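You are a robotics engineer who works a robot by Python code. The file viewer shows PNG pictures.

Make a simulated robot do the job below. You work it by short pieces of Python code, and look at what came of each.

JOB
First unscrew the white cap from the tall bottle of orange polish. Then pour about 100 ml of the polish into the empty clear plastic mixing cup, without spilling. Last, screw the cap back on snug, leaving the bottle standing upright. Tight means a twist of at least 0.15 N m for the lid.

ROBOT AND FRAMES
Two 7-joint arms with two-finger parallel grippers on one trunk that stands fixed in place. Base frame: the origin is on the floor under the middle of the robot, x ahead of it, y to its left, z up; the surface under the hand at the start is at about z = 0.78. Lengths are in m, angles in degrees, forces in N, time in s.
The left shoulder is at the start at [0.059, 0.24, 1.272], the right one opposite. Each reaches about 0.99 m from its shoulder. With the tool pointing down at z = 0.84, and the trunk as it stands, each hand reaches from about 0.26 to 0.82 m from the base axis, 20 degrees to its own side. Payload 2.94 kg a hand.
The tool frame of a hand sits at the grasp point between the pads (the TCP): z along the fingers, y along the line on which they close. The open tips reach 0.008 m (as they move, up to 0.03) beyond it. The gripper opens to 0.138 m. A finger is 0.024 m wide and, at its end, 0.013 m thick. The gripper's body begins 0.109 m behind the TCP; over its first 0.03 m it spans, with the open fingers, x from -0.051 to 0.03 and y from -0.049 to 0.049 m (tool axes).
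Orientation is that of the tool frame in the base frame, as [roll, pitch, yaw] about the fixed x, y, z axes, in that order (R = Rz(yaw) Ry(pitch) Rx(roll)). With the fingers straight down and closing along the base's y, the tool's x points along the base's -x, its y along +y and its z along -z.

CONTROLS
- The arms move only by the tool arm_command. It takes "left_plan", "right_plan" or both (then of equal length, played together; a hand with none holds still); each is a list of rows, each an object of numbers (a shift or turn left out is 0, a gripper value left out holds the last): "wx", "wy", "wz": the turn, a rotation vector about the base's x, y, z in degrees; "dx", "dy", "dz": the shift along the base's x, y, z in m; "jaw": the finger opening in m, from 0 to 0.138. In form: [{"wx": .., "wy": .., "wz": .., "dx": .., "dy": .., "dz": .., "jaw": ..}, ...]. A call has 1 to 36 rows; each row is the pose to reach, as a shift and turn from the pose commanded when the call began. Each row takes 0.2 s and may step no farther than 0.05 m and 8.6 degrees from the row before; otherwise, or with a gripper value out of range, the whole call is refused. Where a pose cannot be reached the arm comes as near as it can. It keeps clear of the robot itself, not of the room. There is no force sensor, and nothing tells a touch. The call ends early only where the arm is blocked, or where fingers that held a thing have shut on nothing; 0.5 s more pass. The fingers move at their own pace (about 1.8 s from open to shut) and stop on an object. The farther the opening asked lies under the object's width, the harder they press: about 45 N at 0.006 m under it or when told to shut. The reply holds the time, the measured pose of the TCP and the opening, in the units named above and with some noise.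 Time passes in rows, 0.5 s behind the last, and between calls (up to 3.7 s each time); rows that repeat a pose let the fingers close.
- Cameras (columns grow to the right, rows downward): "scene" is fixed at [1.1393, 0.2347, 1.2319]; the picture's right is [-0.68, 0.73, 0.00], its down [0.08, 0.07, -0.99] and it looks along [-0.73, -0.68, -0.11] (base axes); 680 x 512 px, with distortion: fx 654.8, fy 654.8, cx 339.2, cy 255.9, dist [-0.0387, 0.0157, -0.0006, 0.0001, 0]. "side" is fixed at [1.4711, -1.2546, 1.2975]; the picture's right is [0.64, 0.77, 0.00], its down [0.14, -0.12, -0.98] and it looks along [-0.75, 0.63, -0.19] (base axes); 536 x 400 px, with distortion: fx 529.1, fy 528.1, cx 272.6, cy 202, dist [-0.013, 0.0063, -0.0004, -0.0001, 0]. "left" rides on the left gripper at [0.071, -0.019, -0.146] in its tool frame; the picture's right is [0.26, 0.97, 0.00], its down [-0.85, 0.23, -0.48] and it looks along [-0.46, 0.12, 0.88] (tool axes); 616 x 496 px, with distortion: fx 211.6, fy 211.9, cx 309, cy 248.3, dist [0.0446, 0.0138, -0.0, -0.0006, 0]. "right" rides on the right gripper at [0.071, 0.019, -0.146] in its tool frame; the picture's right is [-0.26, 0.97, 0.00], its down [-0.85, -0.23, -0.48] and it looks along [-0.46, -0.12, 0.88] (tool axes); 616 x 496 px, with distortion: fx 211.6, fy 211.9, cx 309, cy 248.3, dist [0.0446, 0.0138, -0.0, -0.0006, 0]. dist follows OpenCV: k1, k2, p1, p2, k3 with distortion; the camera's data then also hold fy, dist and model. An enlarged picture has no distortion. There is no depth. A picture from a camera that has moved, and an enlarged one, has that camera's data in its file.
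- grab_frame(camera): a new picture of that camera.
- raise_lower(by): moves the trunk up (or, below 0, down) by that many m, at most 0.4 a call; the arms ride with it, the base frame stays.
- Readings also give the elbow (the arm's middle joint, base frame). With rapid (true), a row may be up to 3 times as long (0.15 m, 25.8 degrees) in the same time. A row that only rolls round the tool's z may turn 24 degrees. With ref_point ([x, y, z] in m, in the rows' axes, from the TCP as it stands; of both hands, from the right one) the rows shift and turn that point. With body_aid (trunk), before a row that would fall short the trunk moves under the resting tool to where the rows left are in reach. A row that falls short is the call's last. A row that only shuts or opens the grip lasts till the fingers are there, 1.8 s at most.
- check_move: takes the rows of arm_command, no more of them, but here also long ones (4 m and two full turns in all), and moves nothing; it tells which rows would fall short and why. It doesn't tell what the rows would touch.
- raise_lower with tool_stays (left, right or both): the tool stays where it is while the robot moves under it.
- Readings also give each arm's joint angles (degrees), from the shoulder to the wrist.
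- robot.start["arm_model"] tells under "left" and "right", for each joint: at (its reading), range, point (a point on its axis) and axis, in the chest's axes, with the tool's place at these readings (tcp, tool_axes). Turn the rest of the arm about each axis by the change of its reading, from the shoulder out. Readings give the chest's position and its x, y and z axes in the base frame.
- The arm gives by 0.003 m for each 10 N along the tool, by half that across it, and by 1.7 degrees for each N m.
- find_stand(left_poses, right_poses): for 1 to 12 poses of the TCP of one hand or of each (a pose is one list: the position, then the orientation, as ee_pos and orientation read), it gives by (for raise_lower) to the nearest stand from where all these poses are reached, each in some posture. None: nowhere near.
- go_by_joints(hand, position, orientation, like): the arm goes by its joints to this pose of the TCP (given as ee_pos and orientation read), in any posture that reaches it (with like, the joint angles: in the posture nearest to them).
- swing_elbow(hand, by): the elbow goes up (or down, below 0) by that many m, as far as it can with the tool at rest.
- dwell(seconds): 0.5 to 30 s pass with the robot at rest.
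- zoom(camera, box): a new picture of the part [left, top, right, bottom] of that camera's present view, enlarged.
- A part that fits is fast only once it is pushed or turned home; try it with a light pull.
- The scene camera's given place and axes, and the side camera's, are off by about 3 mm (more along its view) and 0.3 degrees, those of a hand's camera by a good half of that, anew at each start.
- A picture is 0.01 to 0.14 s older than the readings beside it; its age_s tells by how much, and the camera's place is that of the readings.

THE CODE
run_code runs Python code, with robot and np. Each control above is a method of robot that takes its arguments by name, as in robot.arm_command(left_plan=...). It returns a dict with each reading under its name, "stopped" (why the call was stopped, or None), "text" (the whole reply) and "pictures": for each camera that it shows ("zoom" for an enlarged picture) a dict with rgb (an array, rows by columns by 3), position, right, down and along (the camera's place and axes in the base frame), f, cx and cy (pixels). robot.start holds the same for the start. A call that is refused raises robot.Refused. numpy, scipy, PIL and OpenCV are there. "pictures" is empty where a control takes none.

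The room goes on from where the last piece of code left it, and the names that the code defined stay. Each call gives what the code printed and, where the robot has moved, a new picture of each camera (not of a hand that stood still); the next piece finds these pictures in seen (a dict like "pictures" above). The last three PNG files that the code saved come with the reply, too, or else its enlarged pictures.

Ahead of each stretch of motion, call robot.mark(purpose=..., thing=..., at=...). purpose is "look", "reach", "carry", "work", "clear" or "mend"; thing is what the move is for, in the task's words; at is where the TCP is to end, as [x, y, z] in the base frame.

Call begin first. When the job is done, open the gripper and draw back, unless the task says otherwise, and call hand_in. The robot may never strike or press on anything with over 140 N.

Request:
begin()

```text
The code runs in /workdir/runs/start0.
time_s: 0.0
left_ee_pos: [0.6494, -0.0549, 1.2994]
left_orientation: [179.9, 0.0, -179.9]
left_gripper_width: 0.1379
left_joint angles: [114.5, 15.7, -55.2, 44.6, 93.7, -115.2, 57.2]
left_elbow: [0.401, 0.1563, 1.4106]
right_ee_pos: [0.3204, -0.3982, 1.1135]
right_orientation: [-180.0, 0.1, 180.0]
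right_gripper_width: 0.1379
right_joint angles: [41.9, 122.7, -37.7, 126.5, -63.2, 77.4, -155.3]
right_elbow: [0.0258, -0.5748, 1.4336]
trunk travel left (down, up): [-0.416, 0.318]
chest position: [0.0173, -0.0006, 1.2437]
chest axes: [[0.9988, 0.0002, -0.0491], [-0.0002, 1.0, 0.0004], [0.0491, -0.0004, 0.9988]]
at 0 s; pictures: scene, right, left, side
```

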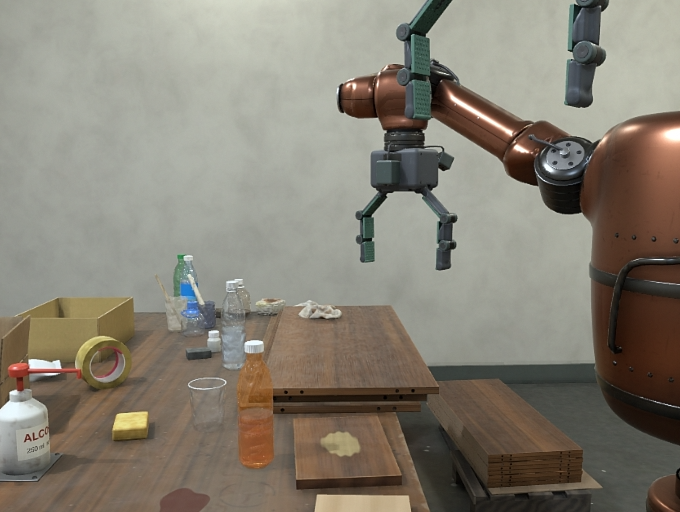

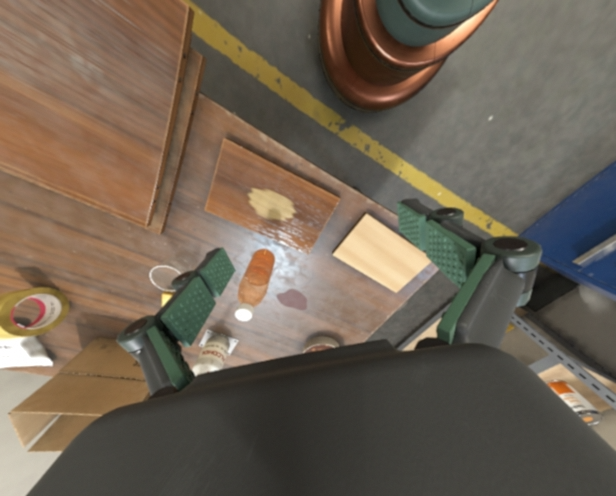

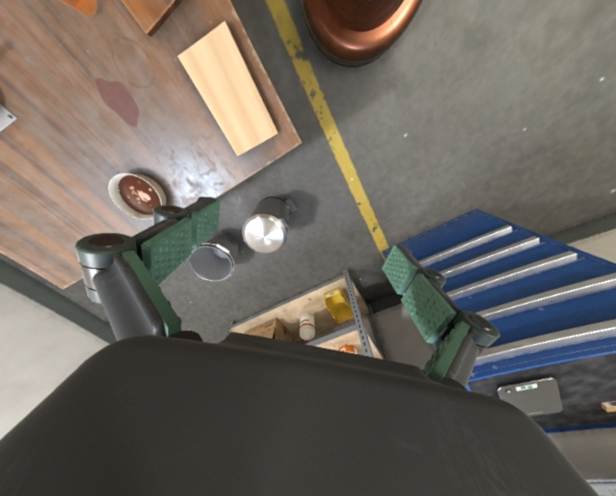

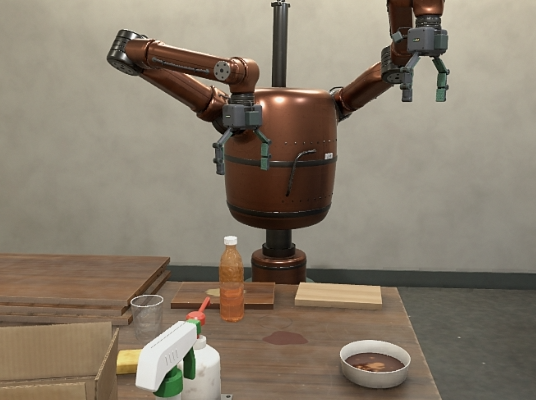

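```python
import json
for k,v in robot.start.items():
    if k not in('pictures',): print(k, v)
for k,p in robot.start['pictures'].items():
    print(k,{a:(b if a!='rgb' else b.shape) for a,b in p.items()})
z1=robot.zoom(camera='scene',box=[170,320,330,480])
z2=robot.zoom(camera='side',box=[115,215,265,345])
z3=robot.zoom(camera='right',box=[135,220,305,350])
for z in (z1,z2,z3):
    p=z['pictures']['zoom'];print({a:(b if a!='rgb' else b.shape) for a,b in p.items()})
```

```text
stopped None
text time_s: 0.0
left_ee_pos: [0.6494, -0.0549, 1.2994]
left_orientation: [179.9, 0.0, -179.9]
left_gripper_width: 0.1379
left_joint angles: [114.5, 15.7, -55.2, 44.6, 93.7, -115.2, 57.2]
left_elbow: [0.401, 0.1563, 1.4106]
right_ee_pos: [0.3204, -0.3982, 1.1135]
right_orientation: [-180.0, 0.1, 180.0]
right_gripper_width: 0.1379
right_joint angles: [41.9, 122.7, -37.7, 126.5, -63.2, 77.4, -155.3]
right_elbow: [0.0258, -0.5748, 1.4336]
trunk travel left (down, up): [-0.416, 0.318]
chest position: [0.0173, -0.0006, 1.2437]
chest axes: [[0.9988, 0.0002, -0.0491], [-0.0002, 1.0, 0.0004], [0.0491, -0.0004, 0.9988]]
time_s 0.0
left_ee_pos [0.6494, -0.0549, 1.2994]
left_orientation [179.9, 0.0, -179.9]
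left_gripper_width 0.1379
left_joint angles [114.5, 15.7, -55.2, 44.6, 93.7, -115.2, 57.2]
left_elbow [0.401, 0.1563, 1.4106]
right_ee_pos [0.3204, -0.3982, 1.1135]
right_orientation [-180.0, 0.1, 180.0]
right_gripper_width 0.1379
right_joint angles [41.9, 122.7, -37.7, 126.5, -63.2, 77.4, -155.3]
right_elbow [0.0258, -0.5748, 1.4336]
trunk travel left (down, up) [-0.416, 0.318]
chest position [0.0173, -0.0006, 1.2437]
chest axes [[0.9988, 0.0002, -0.0491], [-0.0002, 1.0, 0.0004], [0.0491, -0.0004, 0.9988]]
arm_model {'left': {'at': [114.48, 15.74, -55.25, 44.56, 93.69, -115.17, 57.24], 'range': [[-66.0, 170.0], [-23.0, 147.0], [-147.0, 147.0], [2.0, 144.0], [-164.0, 164.0], [-115.0, 115.0], [-172.0, 172.0]], 'point': [[0.0197, 0.1754, 0.0001], [0.0395, 0.2402, 0.0296], [0.1417, 0.2238, 0.0732], [0.372, 0.1558, 0.1828], [0.4499, 0.0895, 0.2356], [0.6151, -0.0537, 0.3437], [0.6178, -0.0537, 0.2888]], 'axis': [[0.0001, -0.9555, -0.2951], [-0.4147, -0.2686, 0.8694], [-0.9097, 0.1464, -0.3887], [0.3277, -0.322, -0.8882], [-0.4691, 0.7606, -0.4488], [-0.8395, -0.5418, -0.0407], [-0.0487, 0.0003, 0.9988]], 'slides': [False, False, False, False, False, False, False], 'tcp': [0.6276, -0.0538, 0.087], 'tool_axes': [[-0.9988, -0.0008, -0.0487], [-0.0008, 1.0, -0.0003], [0.0487, -0.0003, -0.9988]]}, 'right': {'at': [41.92, 122.73, -37.7, 126.46, -63.2, 77.43, -155.32], 'range': [[-66.0, 170.0], [-23.0, 147.0], [-147.0, 147.0], [2.0, 144.0], [-164.0, 164.0], [-115.0, 115.0], [-172.0, 172.0]], 'point': [[0.0196, -0.1744, 0.0002], [0.0342, -0.2467, 0.0056], [0.0141, -0.3435, 0.059], [-0.0017, -0.5733, 0.1879], [0.1114, -0.5527, 0.1833], [0.2948, -0.3974, 0.141], [0.2975, -0.3974, 0.0861]], 'axis': [[-0.0001, -0.9552, 0.2959], [-0.7439, -0.1977, -0.6384], [-0.1791, -0.8613, 0.4755], [-0.0545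, 0.4912, 0.8693], [0.8965, 0.4074, -0.174], [-0.417, 0.9087, -0.0209], [0.0492, -0.0005, -0.9988]], 'slides': [False, False, False, False, False, False, False], 'tcp': [0.3074, -0.3975, -0.1157], 'tool_axes': [[-0.9988, 0.0, -0.0492], [0.0, 1.0, -0.0005], [0.0492, -0.0005, -0.9988]]}}
scene {'position': array([1.1393, 0.2347, 1.2319]), 'right': array([-0.6843,  0.7292,  0.    ]), 'down': array([ 0.0771,  0.0723, -0.9944]), 'along': array([-0.7251, -0.6805, -0.1057]), 'f': 654.8, 'cx': 339.2, 'cy': 255.9, 'fy': 654.8, 'dist': array([-0.0387,  0.0157, -0.0006,  0.0001,  0.    ]), 'model': 'radial', 'age_s': 0.095, 'rgb': (512, 680, 3)}
right {'position': array([ 0.2488, -0.3788,  1.2592]), 'right': array([ 0.2628,  0.9648, -0.0014]), 'down': array([ 0.8492, -0.2305,  0.4752]), 'along': array([ 0.4581, -0.1261, -0.8799]), 'f': 211.6, 'cx': 309.0, 'cy': 248.3, 'fy': 211.9, 'dist': array([ 0.0446,  0.0138, -0.    , -0.0006,  0.    ]), 'model': 'radial', 'age_s': 0.118, 'rgb': (496, 616, 3)}
left {'position': array([ 0.5785, -0.0743,  1.4466]), 'right': array([-2.635e-01,  9.646e-01,  9.000e-04]), 'down': array([0.8485, 0.2313, 0.476 ]), 'along': array([ 0.459 ,  0.1261, -0.8794]), 'f': 211.6, 'cx': 309.0, 'cy': 248.3, 'fy': 211.9, 'dist': array([ 0.0446,  0.0138, -0.    , -0.0006,  0.    ]), 'model': 'radial', 'age_s': 0.109, 'rgb': (496, 616, 3)}
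side {'position': array([ 1.4711, -1.2546,  1.2975]), 'right': array([0.6432, 0.7657, 0.    ]), 'down': array([ 0.145 , -0.1218, -0.9819]), 'along': array([-0.7519,  0.6315, -0.1894]), 'f': 529.1, 'cx': 272.6, 'cy': 202.0, 'fy': 528.1, 'dist': array([-0.013 ,  0.0063, -0.0004, -0.0001,  0.    ]), 'model': 'radial', 'age_s': 0.103, 'rgb': (400, 536, 3)}
{'position': array([1.1393, 0.2347, 1.2319]), 'right': array([-0.6843,  0.7292,  0.    ]), 'down': array([ 0.0771,  0.0723, -0.9944]), 'along': array([-0.7251, -0.6805, -0.1057]), 'f': 2079.1, 'cx': 625.0, 'cy': -203.8, 'age_s': 0.095, 'rgb': (513, 680, 3)}
{'position': array([ 1.4711, -1.2546,  1.2975]), 'right': array([0.6432, 0.7657, 0.    ]), 'down': array([ 0.145 , -0.1218, -0.9819]), 'along': array([-0.7519,  0.6315, -0.1894]), 'f': 1602.4, 'cx': 518.6, 'cy': -39.5, 'age_s': 0.103, 'rgb': (396, 536, 3)}
{'position': array([ 0.2488, -0.3788,  1.2592]), 'right': array([ 0.2628,  0.9648, -0.0014]), 'down': array([ 0.8492, -0.2305,  0.4752]), 'along': array([ 0.4581, -0.1261, -0.8799]), 'f': 794.7, 'cx': 630.7, 'cy': 114.5, 'age_s': 0.118, 'rgb': (500, 616, 3)}
at 0 s; pictures: 002_zoom.png, 003_zoom.png, 004_zoom.png
```

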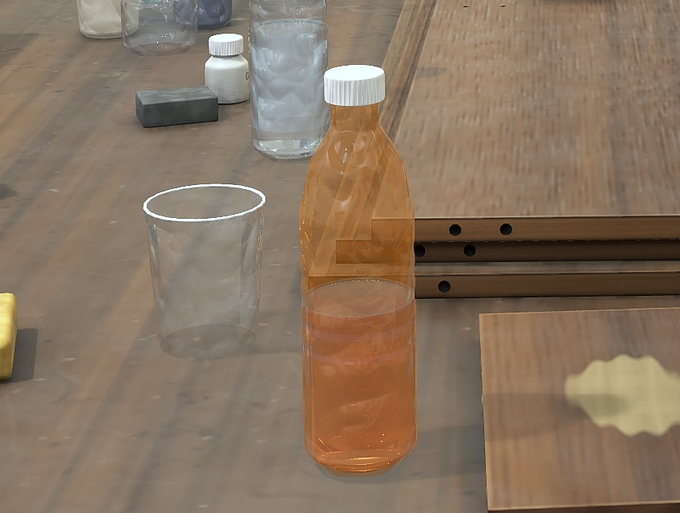

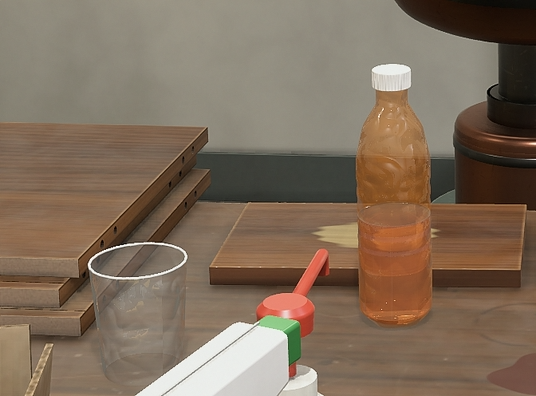

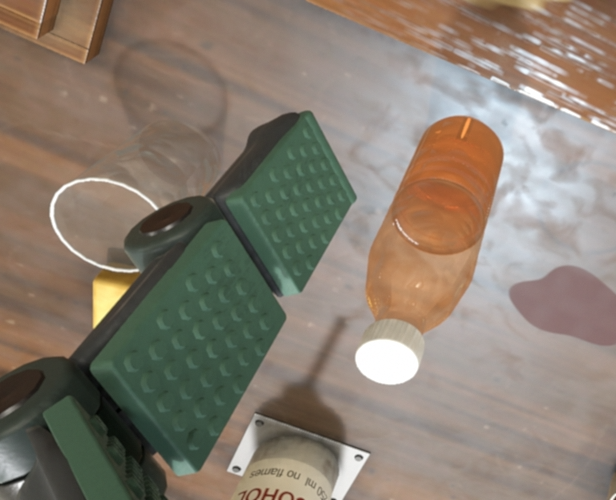

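```python
import cv2
from PIL import Image
from scipy.spatial.transform import Rotation as Rot
def camK(p): return np.array([[p['f'],0,p['cx']],[0,p.get('fy',p['f']),p['cy']],[0,0,1.]])
def camR(p):
    M=np.array([p['right'],p['down'],p['along']]); u,s,vt=np.linalg.svd(M); return u@vt
def ray(p,u,v):
    d=p.get('dist',None)
    x=cv2.undistortPoints(np.array([[[u,v]]],float),camK(p),None if d is None else np.array(d))[0,0]
    r=camR(p).T@np.array([x[0],x[1],1]); return np.array(p['position']),r/np.linalg.norm(r)
def proj(p,X):
    X=np.atleast_2d(np.array(X,float)); Y=(X-np.array(p['position']))@camR(p).T
    d=p.get('dist',None)
    return cv2.projectPoints(Y,np.zeros(3),np.zeros(3),camK(p),np.zeros(5) if d is None else np.array(d))[0][:,0]
def tri(*obs):
    A=np.zeros((3,3));b=np.zeros(3);rs=[]
    for p,u,v in obs:
        o,d=ray(p,u,v);M=np.eye(3)-np.outer(d,d);A+=M;b+=M@o;rs.append((o,M))
    X=np.linalg.solve(A,b);return X,[round(float(np.linalg.norm(M@(X-o))),4) for o,M in rs]
def onz(p,u,v,z):
    o,d=ray(p,u,v);return o+d*(z-o[2])/d[2]
def Z(cam,box): return robot.zoom(camera=cam,box=box)['pictures']['zoom']
np.set_printoptions(precision=4,suppress=True)
A,B,C=[z['pictures']['zoom'] for z in (z1,z2,z3)]
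print('cap top',tri((A,354.5,72),(B,391.5,68),(C,387,361)), tri((A,354.5,72),(B,391.5,68)))
print('cup rim',tri((A,205,202),(B,138,260)))
print('liquid',tri((A,358,298),(B,395,214),(C,438,216)))
b1=Z('scene',[215,335,295,405]); b2=Z('scene',[215,400,295,475]); c1=Z('scene',[175,368,245,440])
for p in (b1,b2,c1):print({a:(b if a!='rgb' else b.shape) for a,b in p.items()})
```

```text
cap top (array([ 0.4899, -0.5616,  0.984 ]), [0.0014, 0.003, 0.0025]) (array([ 0.4907, -0.5596,  0.9838]), [0.0017, 0.0017])
cup rim (array([ 0.4443, -0.7558,  0.8643]), [0.0029, 0.0029])
liquid (array([ 0.4903, -0.562 ,  0.8668]), [0.0024, 0.0043, 0.0034])
{'position': array([1.1393, 0.2347, 1.2319]), 'right': array([-0.6843,  0.7292,  0.    ]), 'down': array([ 0.0771,  0.0723, -0.9944]), 'along': array([-0.7251, -0.6805, -0.1057]), 'f': 4769.6, 'cx': 955.2, 'cy': -577.1, 'age_s': 0.095, 'rgb': (513, 680, 3)}
{'position': array([1.1393, 0.2347, 1.2319]), 'right': array([-0.6843,  0.7292,  0.    ]), 'down': array([ 0.0771,  0.0723, -0.9944]), 'along': array([-0.7251, -0.6805, -0.1057]), 'f': 4420.2, 'cx': 911.2, 'cy': -975.1, 'age_s': 0.095, 'rgb': (513, 680, 3)}
{'position': array([1.1393, 0.2347, 1.2319]), 'right': array([-0.6843,  0.7292,  0.    ]), 'down': array([ 0.0771,  0.0723, -0.9944]), 'along': array([-0.7251, -0.6805, -0.1057]), 'f': 4614.1, 'cx': 1254.3, 'cy': -792.1, 'age_s': 0.095, 'rgb': (513, 680, 3)}
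at 0 s; pictures: 005_zoom.png, 006_zoom.png, 007_zoom.png
```

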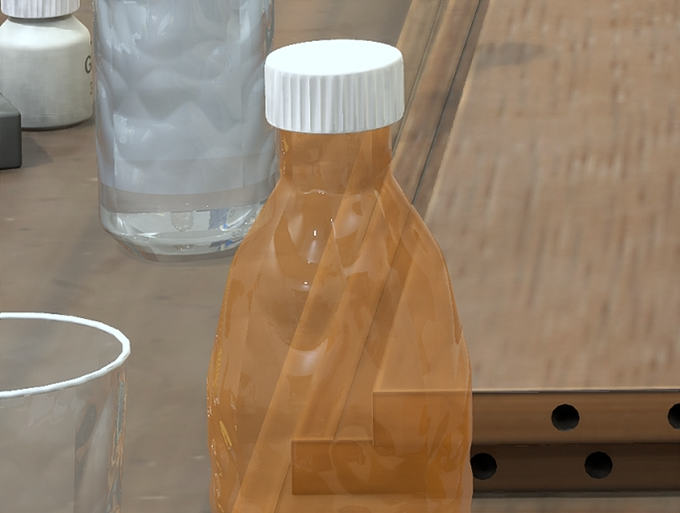

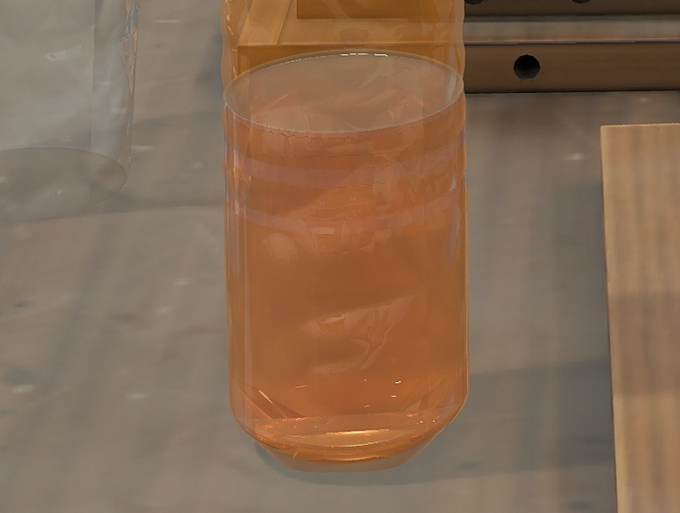

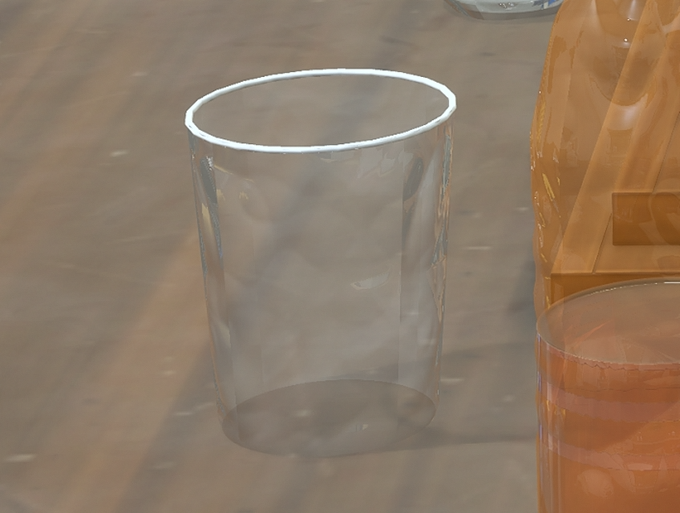

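```python
def onplane(p,u,v,c):
    # intersection with vertical plane through c facing the camera; returns lateral offset, z
    o,d=ray(p,u,v); n=np.array([c[0]-o[0],c[1]-o[1],0]);n/=np.linalg.norm(n)
    t=((np.array([c[0],c[1],0])-o)@n)/(d@n);X=o+t*d; r=np.array([n[1],-n[0],0])
    return round(float((X-np.array([c[0],c[1],0]))@r),4),round(float(X[2]),4)
bc=[0.490,-0.561]
for nm,pts in dict(captop=[(265,63),(403,55)],capbot=[(266,120),(403,112)],neck=[(279,140),(390,135),(281,170),(391,165)],sh=[(250,225),(425,220),(232,265),(445,260),(215,340),(464,340),(207,400),(471,385),(210,500),(473,500)]).items():
    print(nm,[onplane(b1,*q,bc) for q in pts])
for nm,pts in dict(liq=[(223,98),(464,82)],low=[(229,400),(469,388)],bot=[(272,455),(425,445)]).items():
    print(nm,[onplane(b2,*q,bc) for q in pts])
cc=[0.444,-0.756]
for nm,pts in dict(rim=[(185,121),(457,101)],wall=[(191,150),(452,135),(217,395),(440,380)],bot=[(222,425),(436,410)]).items():
    print(nm,[onplane(c1,*q,cc) for q in pts])
s1=Z('side',[205,228,260,280]);s2=Z('side',[120,285,180,345]);s3=Z('right',[140,235,210,300])
for p in (s1,s2,s3):print({a:(b if a!='rgb' else b.shape) for a,b in p.items()})
```

```text
captop [(-0.0142, 0.984), (0.0156, 0.9848)]
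capbot [(-0.0142, 0.9713), (0.0154, 0.9721)]
neck [(-0.0115, 0.9668), (0.0125, 0.9671), (-0.0112, 0.9601), (0.0127, 0.9604)]
sh [(-0.018, 0.9481), (0.0199, 0.9478), (-0.022, 0.9393), (0.0242, 0.9387), (-0.026, 0.9227), (0.0281, 0.9205), (-0.0279, 0.9093), (0.0295, 0.9103), (-0.0276, 0.8867), (0.0297, 0.8842)]
liq [(-0.0274, 0.8685), (0.0295, 0.8697)]
low [(-0.0272, 0.794), (0.0299, 0.7938)]
bot [(-0.0172, 0.7798), (0.0192, 0.7801)]
rim [(-0.0345, 0.8659), (0.0358, 0.8669)]
wall [(-0.0332, 0.858), (0.0343, 0.8577), (-0.0281, 0.7911), (0.03, 0.7908)]
bot [(-0.027, 0.7828), (0.0288, 0.7826)]
{'position': array([ 1.4711, -1.2546,  1.2975]), 'right': array([0.6432, 0.7657, 0.    ]), 'down': array([ 0.145 , -0.1218, -0.9819]), 'along': array([-0.7519,  0.6315, -0.1894]), 'f': 4017.4, 'cx': 572.6, 'cy': -198.2, 'age_s': 0.103, 'rgb': (396, 536, 3)}
{'position': array([ 1.4711, -1.2546,  1.2975]), 'right': array([0.6432, 0.7657, 0.    ]), 'down': array([ 0.145 , -0.1218, -0.9819]), 'along': array([-0.7519,  0.6315, -0.1894]), 'f': 3464.7, 'cx': 1072.1, 'cy': -545.0, 'age_s': 0.103, 'rgb': (396, 536, 3)}
{'position': array([ 0.2488, -0.3788,  1.2592]), 'right': array([ 0.2628,  0.9648, -0.0014]), 'down': array([ 0.8492, -0.2305,  0.4752]), 'along': array([ 0.4581, -0.1261, -0.8799]), 'f': 1654.4, 'cx': 1329.1, 'cy': 102.4, 'age_s': 0.118, 'rgb': (500, 616, 3)}
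at 0 s; pictures: 008_zoom.png, 009_zoom.png, 010_zoom.png
```

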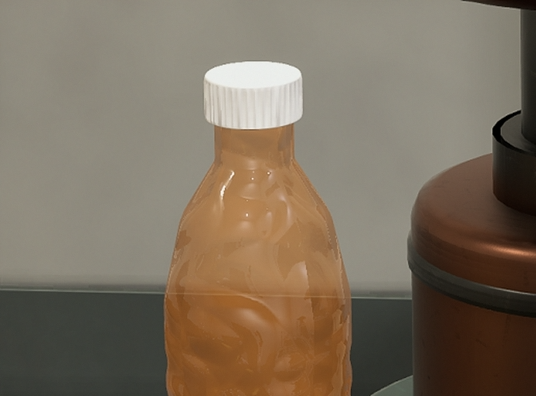

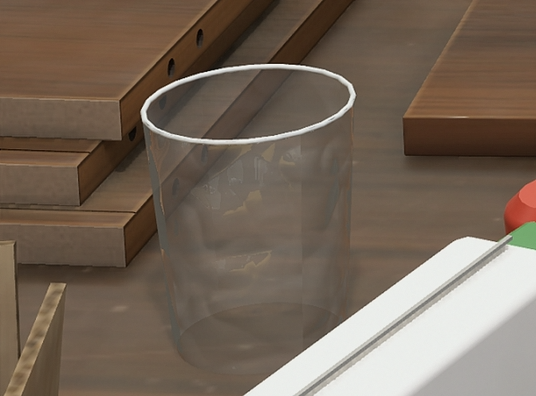

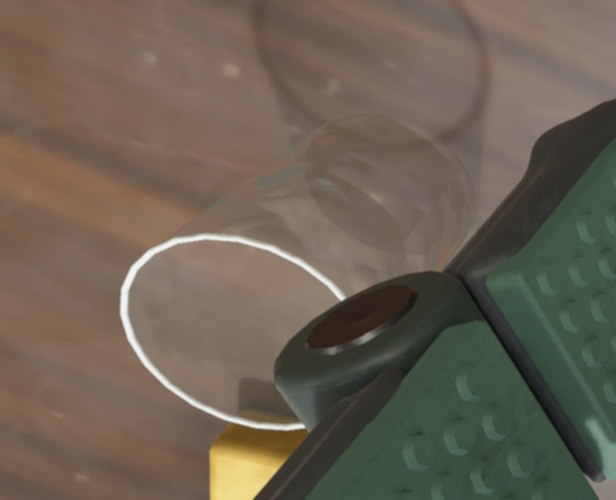

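```python
from scipy.optimize import least_squares
def rimpts(p,box,thr=190):
    im=p['rgb'].astype(int);m=(im.min(2)>thr)
    mm=np.zeros_like(m);mm[box[1]:box[3],box[0]:box[2]]=m[box[1]:box[3],box[0]:box[2]]
    v,u=np.nonzero(mm);return np.c_[u,v][::4].astype(float)
from scipy.spatial import cKDTree
def circ(c,r,n=720,R=np.eye(3)):
    a=np.linspace(0,2*np.pi,n);return np.array(c)+np.c_[r*np.cos(a),r*np.sin(a),0*a]@R.T
obs=[(c1,rimpts(c1,[170,50,470,165])),(s2,rimpts(s2,[130,55,365,150],170)),(s3,rimpts(s3,[110,220,345,410],200))]
def res(x,obs):
    out=[]
    for p,q in obs:
        d,_=cKDTree(proj(p,circ(x[:3],x[3],2000))).query(q);out.append(d/p['f']*np.linalg.norm(x[:3]-p['position'])*1000/np.sqrt(len(q)))
    return np.concatenate(out)
r=least_squares(res,[0.444,-0.756,0.865,0.035],args=(obs,),x_scale=0.001,diff_step=1e-4);print(r.x,r.cost)
for o in obs:
    r2=least_squares(lambda y:res(np.array([y[0],y[1],0.865,y[2]]),[o]),[0.444,-0.756,0.035],x_scale=0.001,diff_step=1e-4);print(r2.x,r2.cost)
P=robot.start['pictures']
def topmap(p,z,xr=(0.0,1.0),yr=(-1.3,0.1),s=700):
    xs=np.arange(xr[1],xr[0],-1/s);ys=np.arange(yr[1],yr[0],-1/s)
    X,Y=np.meshgrid(xs,ys,indexing='ij');pts=np.c_[X.ravel(),Y.ravel(),np.full(X.size,z)]
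    uv=proj(p,pts).reshape(X.shape+(2,)).astype(np.float32)
    uv[(((pts-p['position'])@p['along'])<0.05).reshape(X.shape)]=-1
    im=cv2.remap(p['rgb'],uv[...,0],uv[...,1],cv2.INTER_LINEAR)
    for x in np.arange(xr[0],xr[1],0.1):
        i=int((xr[1]-x)*s);cv2.line(im,(0,i),(im.shape[1],i),(0,255,255),1);cv2.putText(im,'%.1f'%x,(2,i-2),0,0.4,(255,255,0))
    for y in np.arange(yr[0],yr[1],0.1):
        j=int((yr[1]-y)*s);cv2.line(im,(j,0),(j,im.shape[0]),(0,255,255),1);cv2.putText(im,'%.1f'%y,(j+2,12),0,0.4,(255,255,0))
    return im
Image.fromarray(topmap(P['right'],0.78)).save('m1.png');Image.fromarray(topmap(P['scene'],0.78)).save('m2.png');Image.fromarray(topmap(P['side'],0.78)).save('m3.png')
```

```text
[ 0.4468 -0.7607  0.8652  0.0354] 6.815291264362198
[ 0.4399 -0.7614  0.0345] 0.11232261711382892
[ 0.453  -0.7596  0.0341] 0.08287888993092361
[ 0.446  -0.7621  0.0344] 0.12841992492914725
at 0 s; pictures: m1.png, m2.png, m3.png
```

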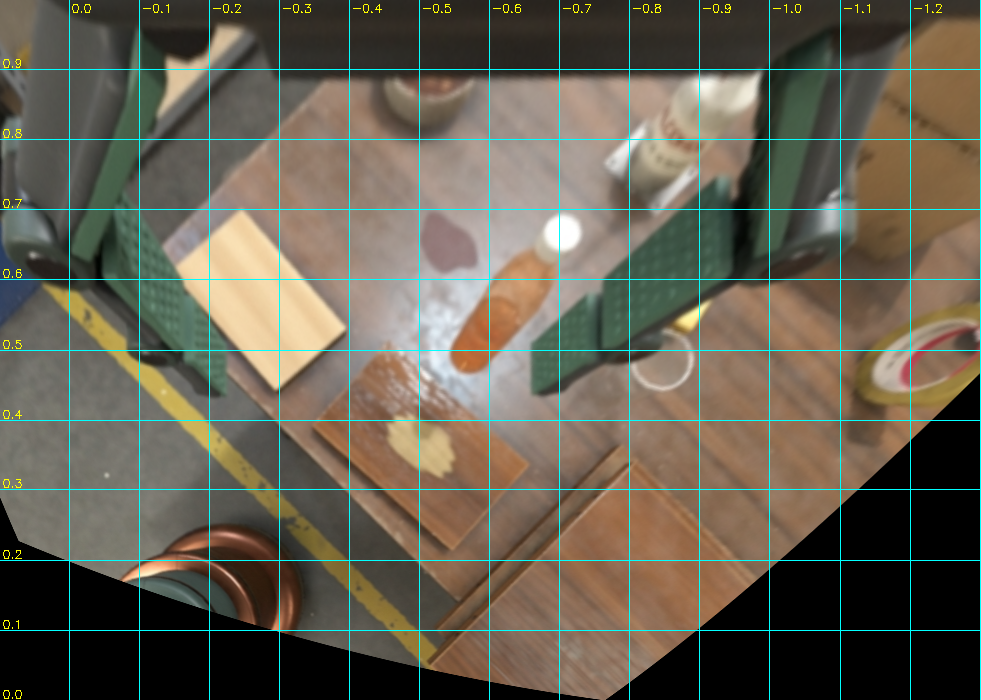

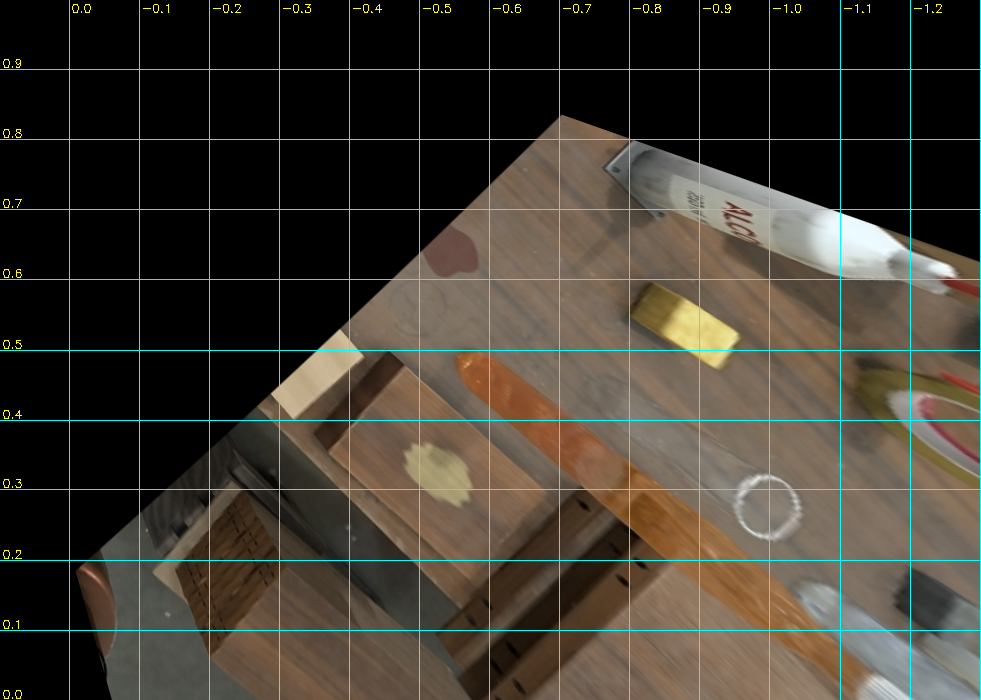

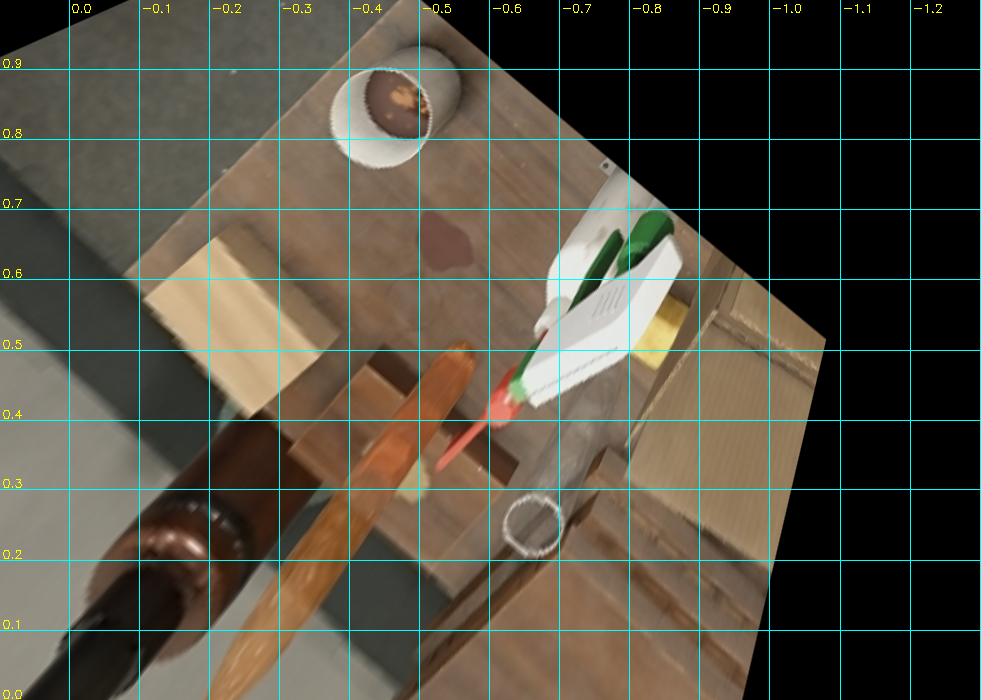

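```python
S=robot.start
AM=S['arm_model']
def RPY(o): return Rot.from_euler('xyz',o,degrees=True).as_matrix()
def rv(v): return Rot.from_rotvec(np.array(v,float),degrees=True).as_matrix()
def Rz(a): return rv([0,0,a])
def fk(h,q,st=None):
    st=st or last
    m=AM[h];T=np.eye(4);pts=[]
    for i in range(7):
        p=np.array(m['point'][i]);pts.append((T@np.r_[p,1])[:3])
        ax=np.array(m['axis'][i]);R=rv(ax/np.linalg.norm(ax)*(q[i]-m['at'][i]));Ti=np.eye(4);Ti[:3,:3]=R;Ti[:3,3]=p-R@p;T=T@Ti
    Cx=np.array(st['chest axes']).T;c=np.array(st['chest position'])
    return Cx@(T@np.r_[m['tcp'],1])[:3]+c, Cx@T[:3,:3]@np.array(m['tool_axes']).T, [Cx@p+c for p in pts]
last=S
for h in('left','right'):
    p,R,pts=fk(h,S[h+'_joint angles']);print(p,R,pts[3])
cmd={h:[np.array(S[h+'_ee_pos']),RPY(S[h+'_orientation']),0.138] for h in('left','right')}
def side(psi,pit):
    a=np.radians(psi);b=np.radians(pit)
    z=np.array([np.cos(a)*np.cos(b),np.sin(a)*np.cos(b),-np.sin(b)]);x=np.array([np.cos(a)*np.sin(b),np.sin(a)*np.sin(b),np.cos(b)])
    return np.c_[x,np.cross(z,x),z]
def rows(h,poses):
    p0,R0,_=cmd[h];out=[]
    for p,R,j in poses:
        d=np.array(p)-p0;w=Rot.from_matrix(R@R0.T).as_rotvec(degrees=True)
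        r=dict(dx=d[0],dy=d[1],dz=d[2],wx=w[0],wy=w[1],wz=w[2])
        if j is not None:r['jaw']=j
        out.append({k:float(v) for k,v in r.items()})
    return out
def ik(h,p,R,q0):
    lo,hi=np.array(AM[h]['range']).T;q=np.array(q0,float)
    for it in range(30):
        pp,RR,_=fk(h,q);e=np.r_[p-pp,0.3*Rot.from_matrix(R@RR.T).as_rotvec()]
        if np.linalg.norm(e)<1e-4:break
        J=np.zeros((6,7))
        for i in range(7):
            qq=q.copy();qq[i]+=0.1;p2,R2,_=fk(h,qq);J[:,i]=np.r_[p2-pp,0.3*Rot.from_matrix(R2@RR.T).as_rotvec()]/0.1
        q=np.clip(q+J.T@np.linalg.solve(J@J.T+1e-9*np.eye(6),e),lo,hi)
    return q,np.linalg.norm(e)
def sm(t): t=np.clip(t,0,1);return t*t*(3-2*t)
G=np.array([0.490,-0.5615,0.880])
def approach(psi,pit,n=27,back=0.10):
    Rg=side(psi,pit);pre=G-Rg[:,2]*back;p0=cmd['right'][0];out=[]
    for i in range(1,n+1):
        t=i/n;s=0.7*t+0.3*sm(t)
        p=p0+(pre-p0)*sm(t)
        out.append((p,side(-180+(psi+180)*s,90+(pit-90)*s),None))
    return out
for psi in(-10,-30):
    ap=approach(psi,15);q=S['right_joint angles']
    for i,(p,R,j) in enumerate(ap):
        q,e=ik('right',p,R,q)
        if i%6==2:print(i,q.round(),round(e,4),fk('right',q)[2][3])
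    print(robot.check_move(right_plan=rows('right',ap+[(G,side(psi,15),None)]))['text'])
```

```text
[ 0.6479 -0.0549  1.2999] [[-1.      0.0014 -0.0006]
 [ 0.0014  1.      0.0001]
 [ 0.0006  0.0001 -1.    ]] [0.3977 0.1549 1.4081]
[ 0.3186 -0.3977  1.1126] [[-1.     -0.0007 -0.0002]
 [-0.0007  1.      0.0005]
 [ 0.0002  0.0005 -1.    ]] [ 0.0251 -0.5741  1.4311]
2 [  41.  112.  -33.  122.  -67.   90. -166.] 0.0 [ 0.0688 -0.5967  1.3847]
8 [  45.   91.  -34.  118.  -89.  115. -172.] 0.1134 [ 0.1609 -0.6054  1.2814]
14 [ 132.   72. -147.  128. -104.   72. -172.] 0.2056 [ 0.2517 -0.4827  1.4834]
20 [ 114.   60. -147.  144. -164.   88. -172.] 0.2288 [ 0.3384 -0.4436  1.417 ]
26 [  90.   33. -147.  143. -164.  115. -163.] 0.2492 [ 0.4236 -0.3345  1.2435]
right hand would fall short: row 6, 7, 8, 9, 10, 11, 12, 13, 14, 15, 16, 17, 18, 19, 20, 21, 22, 23, 24, 25, 26, 27, 28 (row 6: joint 6, 7 at its end (1 is at the shoulder); short by 0.004 m and 2.0 degrees; another posture of the arm reaches the last pose; with body_aid the robot looks for a place from which the rows are in reach)
2 [  40.  112.  -32.  122.  -67.   90. -164.] 0.0 [ 0.0697 -0.597   1.3836]
8 [  48.   89.  -37.  116.  -87.  115. -172.] 0.0801 [ 0.1707 -0.6026  1.2788]
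14 [ 126.   68. -147.  122.  -96.   76. -172.] 0.1542 [ 0.2847 -0.4658  1.4685]
20 [ 110.   48. -147.  133. -137.   85. -172.] 0.1015 [ 0.3853 -0.3819  1.3903]
26 [  91.   44. -147.  135. -164.  113. -172.] 0.1209 [ 0.4031 -0.395   1.2712]
right hand would fall short: row 7, 8, 9, 10, 11, 12, 13, 14, 15, 16, 17, 18, 19, 20, 21, 22, 23, 24, 25, 26, 27, 28 (row 7: joint 6, 7 at its end (1 is at the shoulder); short by 0.008 m and 4.0 degrees; another posture of the arm reaches the last pose; with body_aid the robot looks for a place from which the rows are in reach)
at 0 s; pictures: scene, side
```

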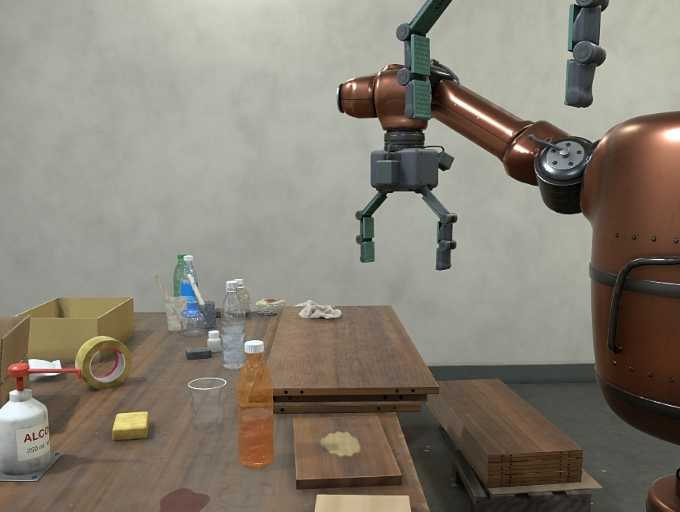

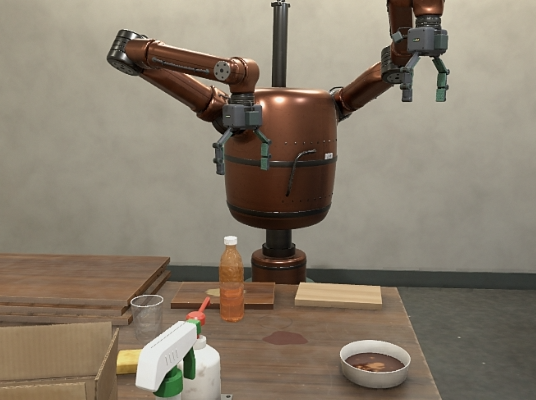

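```python
def approach(psi,pit,n=27,back=0.10):
    Rg=side(psi,pit);pre=G-Rg[:,2]*back;p0=cmd['right'][0];out=[]
    for i in range(1,n+1):
        t=i/n;s=0.8*t+0.2*sm(t)
        p=p0+(pre-p0)*sm(t)
        out.append((p,side(psi,90+(pit-90)*sm(t))@Rz(-(180-psi)*(1-s)),None))
    return out
CUP=np.array([0.4465,-0.761,0.865])
def pourpose(psi,pit,phi,th,L=0.102):
    p=np.array([np.cos(np.radians(phi)),np.sin(np.radians(phi)),0]);l=np.cross([0,0,1],p)
    T=rv(l*th);lip=CUP+[0,0,0.022]-0.01*p
    return lip-T@(np.array([0,0,L])+0.012*p),T@side(psi,pit),None
def follow(h,poses,q,every=6):
    for i,(p,R,j) in enumerate(poses):
        q,e=ik(h,p,R,q)
        if (len(poses)-1-i)%every==0:print('  ',i,q.round(),round(e,4),'elbow',fk(h,q)[2][3].round(2),'wrist',fk(h,q)[2][5].round(2))
    return q
for psi,pit in((-20,15),(-40,15),(-40,25)):
    print(psi,pit)
    ap=approach(psi,pit,32)+[(G,side(psi,pit),None)]
    q=follow('right',ap,S['right_joint angles'],8)
    print(robot.check_move(right_plan=rows('right',ap))['text'])
    M=np.array([0.50,-0.24,0.93])
    for psi2 in (10,30):
        print(' meet',psi2);q2=follow('right',[(G+(M-G)*t,side(psi+(psi2-psi)*t,pit),None) for t in np.linspace(0.1,1,10)],q,20)
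    for ps,phi in((-50,-50),(-45,-90),(-30,-120)):
        print(' pour',ps,phi);q2=follow('right',[pourpose(ps,pit,phi,th) for th in np.linspace(30,92,8)],q,20)
```

```text
-20 15
   0 [  41.  123.  -37.  126.  -63.   77. -150.] 0.0001 elbow [ 0.03 -0.57  1.43] wrist [ 0.32 -0.4   1.37]
   8 [  36.  133.  -44.  134.  -74.   53. -101.] 0.0 elbow [-0.   -0.54  1.47] wrist [ 0.28 -0.4   1.32]
   16 [  38.  127.  -59.  144. -139.   43.    2.] 0.0306 elbow [ 0.01 -0.57  1.44] wrist [ 0.22 -0.42  1.2 ]
   24 [ -44.   60.   21.  140. -164.   46.   29.] 0.1026 elbow [-0.15 -0.56  1.13] wrist [ 0.16 -0.42  1.05]
   32 [ -21.   29.   23.  112. -159.   23.   15.] 0.0 elbow [-0.09 -0.44  0.94] wrist [ 0.26 -0.48  0.95]
right hand would fall short: row 22, 23, 24, 25, 26, 27, 28, 29 (row 22: joint 2, 3, 4 at its end (1 is at the shoulder); short by 0.013 m and 8.0 degrees; another posture of the arm reaches the last pose; with body_aid the robot looks for a place from which the rows are in reach)
 meet 10
   9 [ -17.   27.   -0.  132. -160.   34.    8.] 0.0 elbow [-0.06 -0.42  0.92] wrist [ 0.26 -0.28  1.  ]
 meet 30
   9 [  -8.   63.  -14.  122. -140.   10.   14.] 0.0 elbow [ 0.02 -0.58  1.06] wrist [ 0.29 -0.36  1.  ]
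 pour -50 -50
   7 [  11.   66.   18.   61. -118.  115.   21.] 0.0013 elbow [ 0.11 -0.59  1.1 ] wrist [ 0.42 -0.73  1.15]
 pour -45 -90
   7 [  -3.   39.   50.   80. -106.   86.   42.] 0.0 elbow [ 0.02 -0.5   0.97] wrist [ 0.27 -0.72  1.08]
 pour -30 -120
   7 [ -21.   57.    2.   84. -115.  -25.   89.] 0.0 elbow [-0.06 -0.56  1.05] wrist [ 0.25 -0.6   0.9 ]
-40 15
   0 [  41.  123.  -37.  126.  -63.   77. -150.] 0.0001 elbow [ 0.03 -0.57  1.43] wrist [ 0.32 -0.4   1.37]
   8 [ 32. 126. -33. 134. -79.  64. -87.] 0.0 elbow [ 0.03 -0.56  1.45] wrist [ 0.29 -0.38  1.32]
   16 [  20.  109.  -28.  144. -130.   77.    5.] 0.0196 elbow [ 0.08 -0.6   1.36] wrist [ 0.25 -0.35  1.19]
   24 [  36.   90.  -70.  144. -164.  100.   76.] 0.116 elbow [ 0.14 -0.61  1.24] wrist [ 0.22 -0.33  1.05]
   32 [  90.   55. -147.  117. -164.   95.  170.] 0.04 elbow [ 0.37 -0.46  1.29] wrist [ 0.31 -0.37  0.95]
right hand would fall short: row 23, 24, 25, 26, 27, 28, 29, 30, 31, 32, 33 (row 23: joint 1, 2 at its end (1 is at the shoulder); short by 0.006 m and 4.0 degrees; another posture of the arm reaches the last pose; with body_aid the robot looks for a place from which the rows are in reach)
 meet 10
   9 [ 104.   14. -147.  139. -164.  112.  172.] 0.0727 elbow [ 0.43 -0.19  1.3 ] wrist [ 0.22 -0.21  1.02]
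 meet 30
   9 [ 105.    5. -147.  144. -164.  115.  172.] 0.1524 elbow [ 0.42 -0.13  1.29] wrist [ 0.19 -0.21  1.03]
 pour -50 -50
   7 [  92.   94. -143.   66.  -36.   68.   10.] 0.0 elbow [ 0.17 -0.59  1.34] wrist [ 0.42 -0.73  1.15]
 pour -45 -90
   7 [ 102.  106. -147.   86. -162.  -32.  172.] 0.0302 elbow [ 0.09 -0.6   1.36] wrist [ 0.28 -0.72  1.08]
 pour -30 -120
   7 [ -21.   48.   15.   88. -144.  -14.  108.] 0.0 elbow [-0.07 -0.53  1.01] wrist [ 0.25 -0.6   0.9 ]
-40 25
   0 [  41.  123.  -37.  126.  -63.   77. -150.] 0.0001 elbow [ 0.03 -0.57  1.43] wrist [ 0.32 -0.4   1.37]
   8 [ 33. 126. -33. 132. -76.  65. -90.] 0.0 elbow [ 0.03 -0.56  1.45] wrist [ 0.3  -0.38  1.33]
   16 [  24.  113.  -30.  142. -120.   70.   -1.] 0.0 elbow [ 0.07 -0.6   1.39] wrist [ 0.26 -0.36  1.22]
   24 [  11.   93.  -33.  144. -164.   88.   65.] 0.0083 elbow [ 0.09 -0.62  1.25] wrist [ 0.24 -0.35  1.09]
   32 [  49.   88.  -84.  125. -164.   80.  124.] 0.1086 elbow [ 0.17 -0.6   1.25] wrist [ 0.3  -0.39  1.  ]
right hand would fall short: row 26, 27, 28, 29, 30, 31, 32, 33 (row 26: joint 2, 5 at its end (1 is at the shoulder); short by 0.008 m and 344.0 degrees; another posture of the arm reaches the last pose; with body_aid the robot looks for a place from which the rows are in reach)
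 meet 10
   9 [ 111.   21. -147.  142. -164.   97.  172.] 0.0733 elbow [ 0.42 -0.22  1.36] wrist [ 0.24 -0.22  1.06]
 meet 30
   9 [  -1.   71.  -17.  126. -142.   22.   26.] 0.0 elbow [ 0.06 -0.6   1.11] wrist [ 0.3  -0.36  1.04]
 pour -50 -50
   7 [ 54.  90. -92.  49. -48.  89.  11.] 0.0 elbow [ 0.17 -0.6   1.27] wrist [ 0.45 -0.76  1.13]
 pour -45 -90
   7 [  88.   98. -143.   73. -152.  -52.  172.] 0.0001 elbow [ 0.14 -0.6   1.34] wrist [ 0.28 -0.76  1.06]
 pour -30 -120
   7 [ -21.   61.    4.   81. -143.  -27.  119.] 0.0 elbow [-0.05 -0.58  1.08] wrist [ 0.25 -0.64  0.9 ]
at 0 s; pictures: scene, side
```

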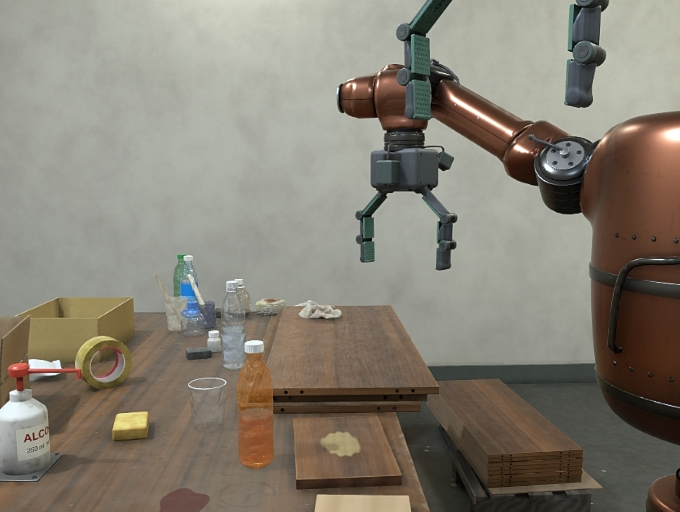

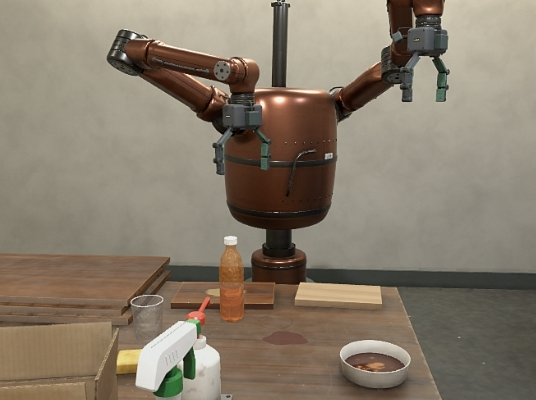

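```python
def ikq(h,p,R,q0,w=0.0,qref=None):
    lo,hi=np.array(AM[h]['range']).T;mid=(lo+hi)/2;half=(hi-lo)/2
    def f(q):
        pp,RR,_=fk(h,q);return np.r_[(p-pp)*100,30*Rot.from_matrix(R@RR.T).as_rotvec(),0.05*((q-mid)/half)**2]
    r=least_squares(f,np.clip(q0,lo+.1,hi-.1),bounds=(lo,hi),max_nfev=60);return r.x,np.linalg.norm(r.fun[:6])/100
def swivel(h,p,R,q0,zs):
    lo,hi=np.array(AM[h]['range']).T;lo=lo.copy();hi=hi.copy();lo[[4,6]]=-400;hi[[4,6]]=400
    out=[]
    for z in zs:
        def f(q):
            pp,RR,pts=fk(h,q);return np.r_[(p-pp)*100,30*Rot.from_matrix(R@RR.T).as_rotvec(),10*(pts[3][2]-z)]
        r=least_squares(f,np.clip(q0,lo+.1,hi-.1),bounds=(lo,hi),max_nfev=60);q=r.x.copy();q0=r.x
        if q[5]<0 and h=='right':q[5]*=-1;q[4]+=180;q[6]+=180
        q[[4,6]]=(q[[4,6]]+180)%360-180
        out.append(str(q.round().astype(int))+('' if np.linalg.norm(r.fun)<0.02 else '!'))
    return ' '.join(out)
q0=[-10,50,10,100,-90,30,0];zs=[1.0,1.1,1.2]
for pit in(15,30):
    for psi in(-20,0,20,35):
        print('grasp',pit,psi,swivel('right',G,side(psi,pit),q0,zs))
    for psi in(20,40,60):
        print('meet ',pit,psi,swivel('right',M,side(psi,pit),q0,zs))
    for ps,phi in((-30,-30),(-20,-50),(-30,-70),(-10,-70),(-10,-100)):
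        for th in(45,88):
            p,R,_=pourpose(ps,pit,phi,th);print('pour ',pit,ps,phi,th,swivel('right',p,R,q0,zs))
```

```text
grasp 15 -20 [-24  43  14 117 177  28  52] [-23  66  -3 121 156  42  92] [ -2  87 -38 123 149  59 119]
grasp 15 0 [ -25   44    5  101  -35    4 -102] [-26  45   3 105 167   1  57]! [-26  45   3 105 167   1  58]!
grasp 15 20 [-20  46  12  85 -43  37 -97] [ -25   66   -9   95   14   24 -139] [ -19   85  -29  103   64   32 -175]
grasp 15 35 [ -11   48   13   70  -46   60 -100] [ -16   68  -14   78   -3   47 -124] [  -2   87  -50   87   39   49 -153]
meet  15 20 [ -12   49   -7  129 -158   24   24] [  1  70 -28 137 165  35  75] [ 38  82 -75 141 146  52 105]
meet  15 40 [-11  50 -11 113 -72  20 -67] [ -9  63 -28 123 173   1  51]! [ -9  63 -29 123 174   1  51]!
meet  15 60 [ -3  51 -11 101 -56  45 -86] [   3   70  -36  108  -17   28 -115] [  26   85  -69  118   36   25 -160]
pour  15 -30 -30 45 [ -19   44   39   94 -132   71    0] [ -29   61   26   92 -120   55   14] [ -36   79   13   91 -110   39   25]
pour  15 -30 -30 88 [   6   64   25   66 -126  115   -1]! [   5   66   23   66 -123  114    0] [  3  84  -7  64 -91  94   5]
pour  15 -20 -50 45 [ -20   43   38   85 -107   62   -8] [-31  61  21  84 -87  41  -5] [-38  79   2  86 -53  19 -19]
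pour  15 -20 -50 88 [   6   52   47   59 -118  115    3]! [ -5  66  23  57 -87  98   7] [-12  84  -7  59 -51  78   0]
pour  15 -30 -70 45 [ -22   43   33   90 -111   49   12] [-31  61  17  89 -98  29  20] [-35  80  -2  89 -72   8  15]
pour  15 -30 -70 88 [  -2   46   47   70 -104   98   23] [-18  65  22  69 -70  74  22] [-27  82   1  72 -38  57  10]
pour  15 -10 -70 45 [-22  43  27  76 -71  46 -31] [-31  62   3  81 -24  26 -55] [ -34   82  -15   95   48   19 -110]
pour  15 -10 -70 88 [-10  46  40  63 -77  85   7] [-23  64  12  67 -38  64  -5] [-29  83 -12  74   0  54 -26]
pour  15 -10 -100 45 [-22  45   4  80   1  24 -90] [ -24   67  -16   91   64   29 -135] [  12   88  -76   94   96   57 -142]
pour  15 -10 -100 88 [-23  44   8  85   1  31 -48] [-27  65  -9  94  54  35 -85] [-11  87 -45  98  84  57 -98]
grasp 30 -20 [ -20   45   20  116 -155   43   28] [ -22   65    8  117 -165   42   59] [ -16   84  -10  120 -177   44   90]
grasp 30 0 [ -22   44   23  101 -108   34  -26] [ -27   63   10  101 -106   15  -10] [ -28   82    3  107 -153   10   54]
grasp 30 20 [-17  46  22  88 -79  48 -65] [-24  65   2  91 -44  26 -81] [ -27   83  -13  105   33   11 -145]
grasp 30 35 [-10  47  23  76 -73  65 -80] [-17  67  -1  79 -38  45 -94] [ -15   86  -26   88    7   34 -124]
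meet  30 20 [  -5   50   -4  132 -144   48   17] [   5   69  -20  134 -156   43   46] [  29   83  -50  138 -172   44   76]
meet  30 40 [  -6   50   -2  118 -105   43  -29] [  -1   69  -18  118 -101   24  -19] [  18   85  -42  119 -112    8    4]
meet  30 60 [  1  50  -4 105 -82  56 -59] [  5  69 -24 107 -60  35 -69] [  23   85  -57  114  -18   17 -104]
pour  30 -30 -30 45 [  -8   46   40   86 -136   91   -3] [ -18   65   22   83 -115   73    9] [-23  82   5  81 -96  55  15]
pour  30 -30 -30 88 [  22   73   -7   45 -112  115   -5]! [  22   73   -7   44 -111  115   -5]! [ 29  82 -38  44 -87 105  -4]
pour  30 -20 -50 45 [ -10   46   41   76 -114   83  -10] [-21  64  20  75 -88  62  -6] [-28  82  -2  76 -58  42 -13]
pour  30 -20 -50 88 [  14   65   18   35 -100  115   -5]! [ 15  66  17  34 -99 115  -5]! [ 22  85 -55  39 -35  95 -12]
pour  30 -30 -70 45 [ -14   45   36   81 -109   70    6] [-24  64  17  80 -86  49   9] [-29  82  -4  82 -56  28  -1]
pour  30 -30 -70 88 [  11   49   52   50 -114  115   12]! [ -2  67  11  49 -66  92  12] [ -2  86 -31  55 -23  76  -1]
pour  30 -10 -70 45 [-13  46  34  67 -85  69 -24] [-23  65   6  70 -48  47 -34] [-25  84 -21  78   1  34 -62]
pour  30 -10 -70 88 [  12   45   62   43 -109  115   -3]! [ -6  68  -3  46 -35  87 -10] [  3  87 -55  56  10  78 -30]
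pour  30 -10 -100 45 [-17  46  14  68 -43  42 -51] [-22  67 -13  79  16  29 -87] [  -7   87  -50   88   67   40 -120]
pour  30 -10 -100 88 [-16  47  11  67 -18  55 -31] [-19  68 -17  76  29  52 -58] [  7  88 -71  83  68  69 -79]
at 0 s; pictures: none, as the robot has not moved
```

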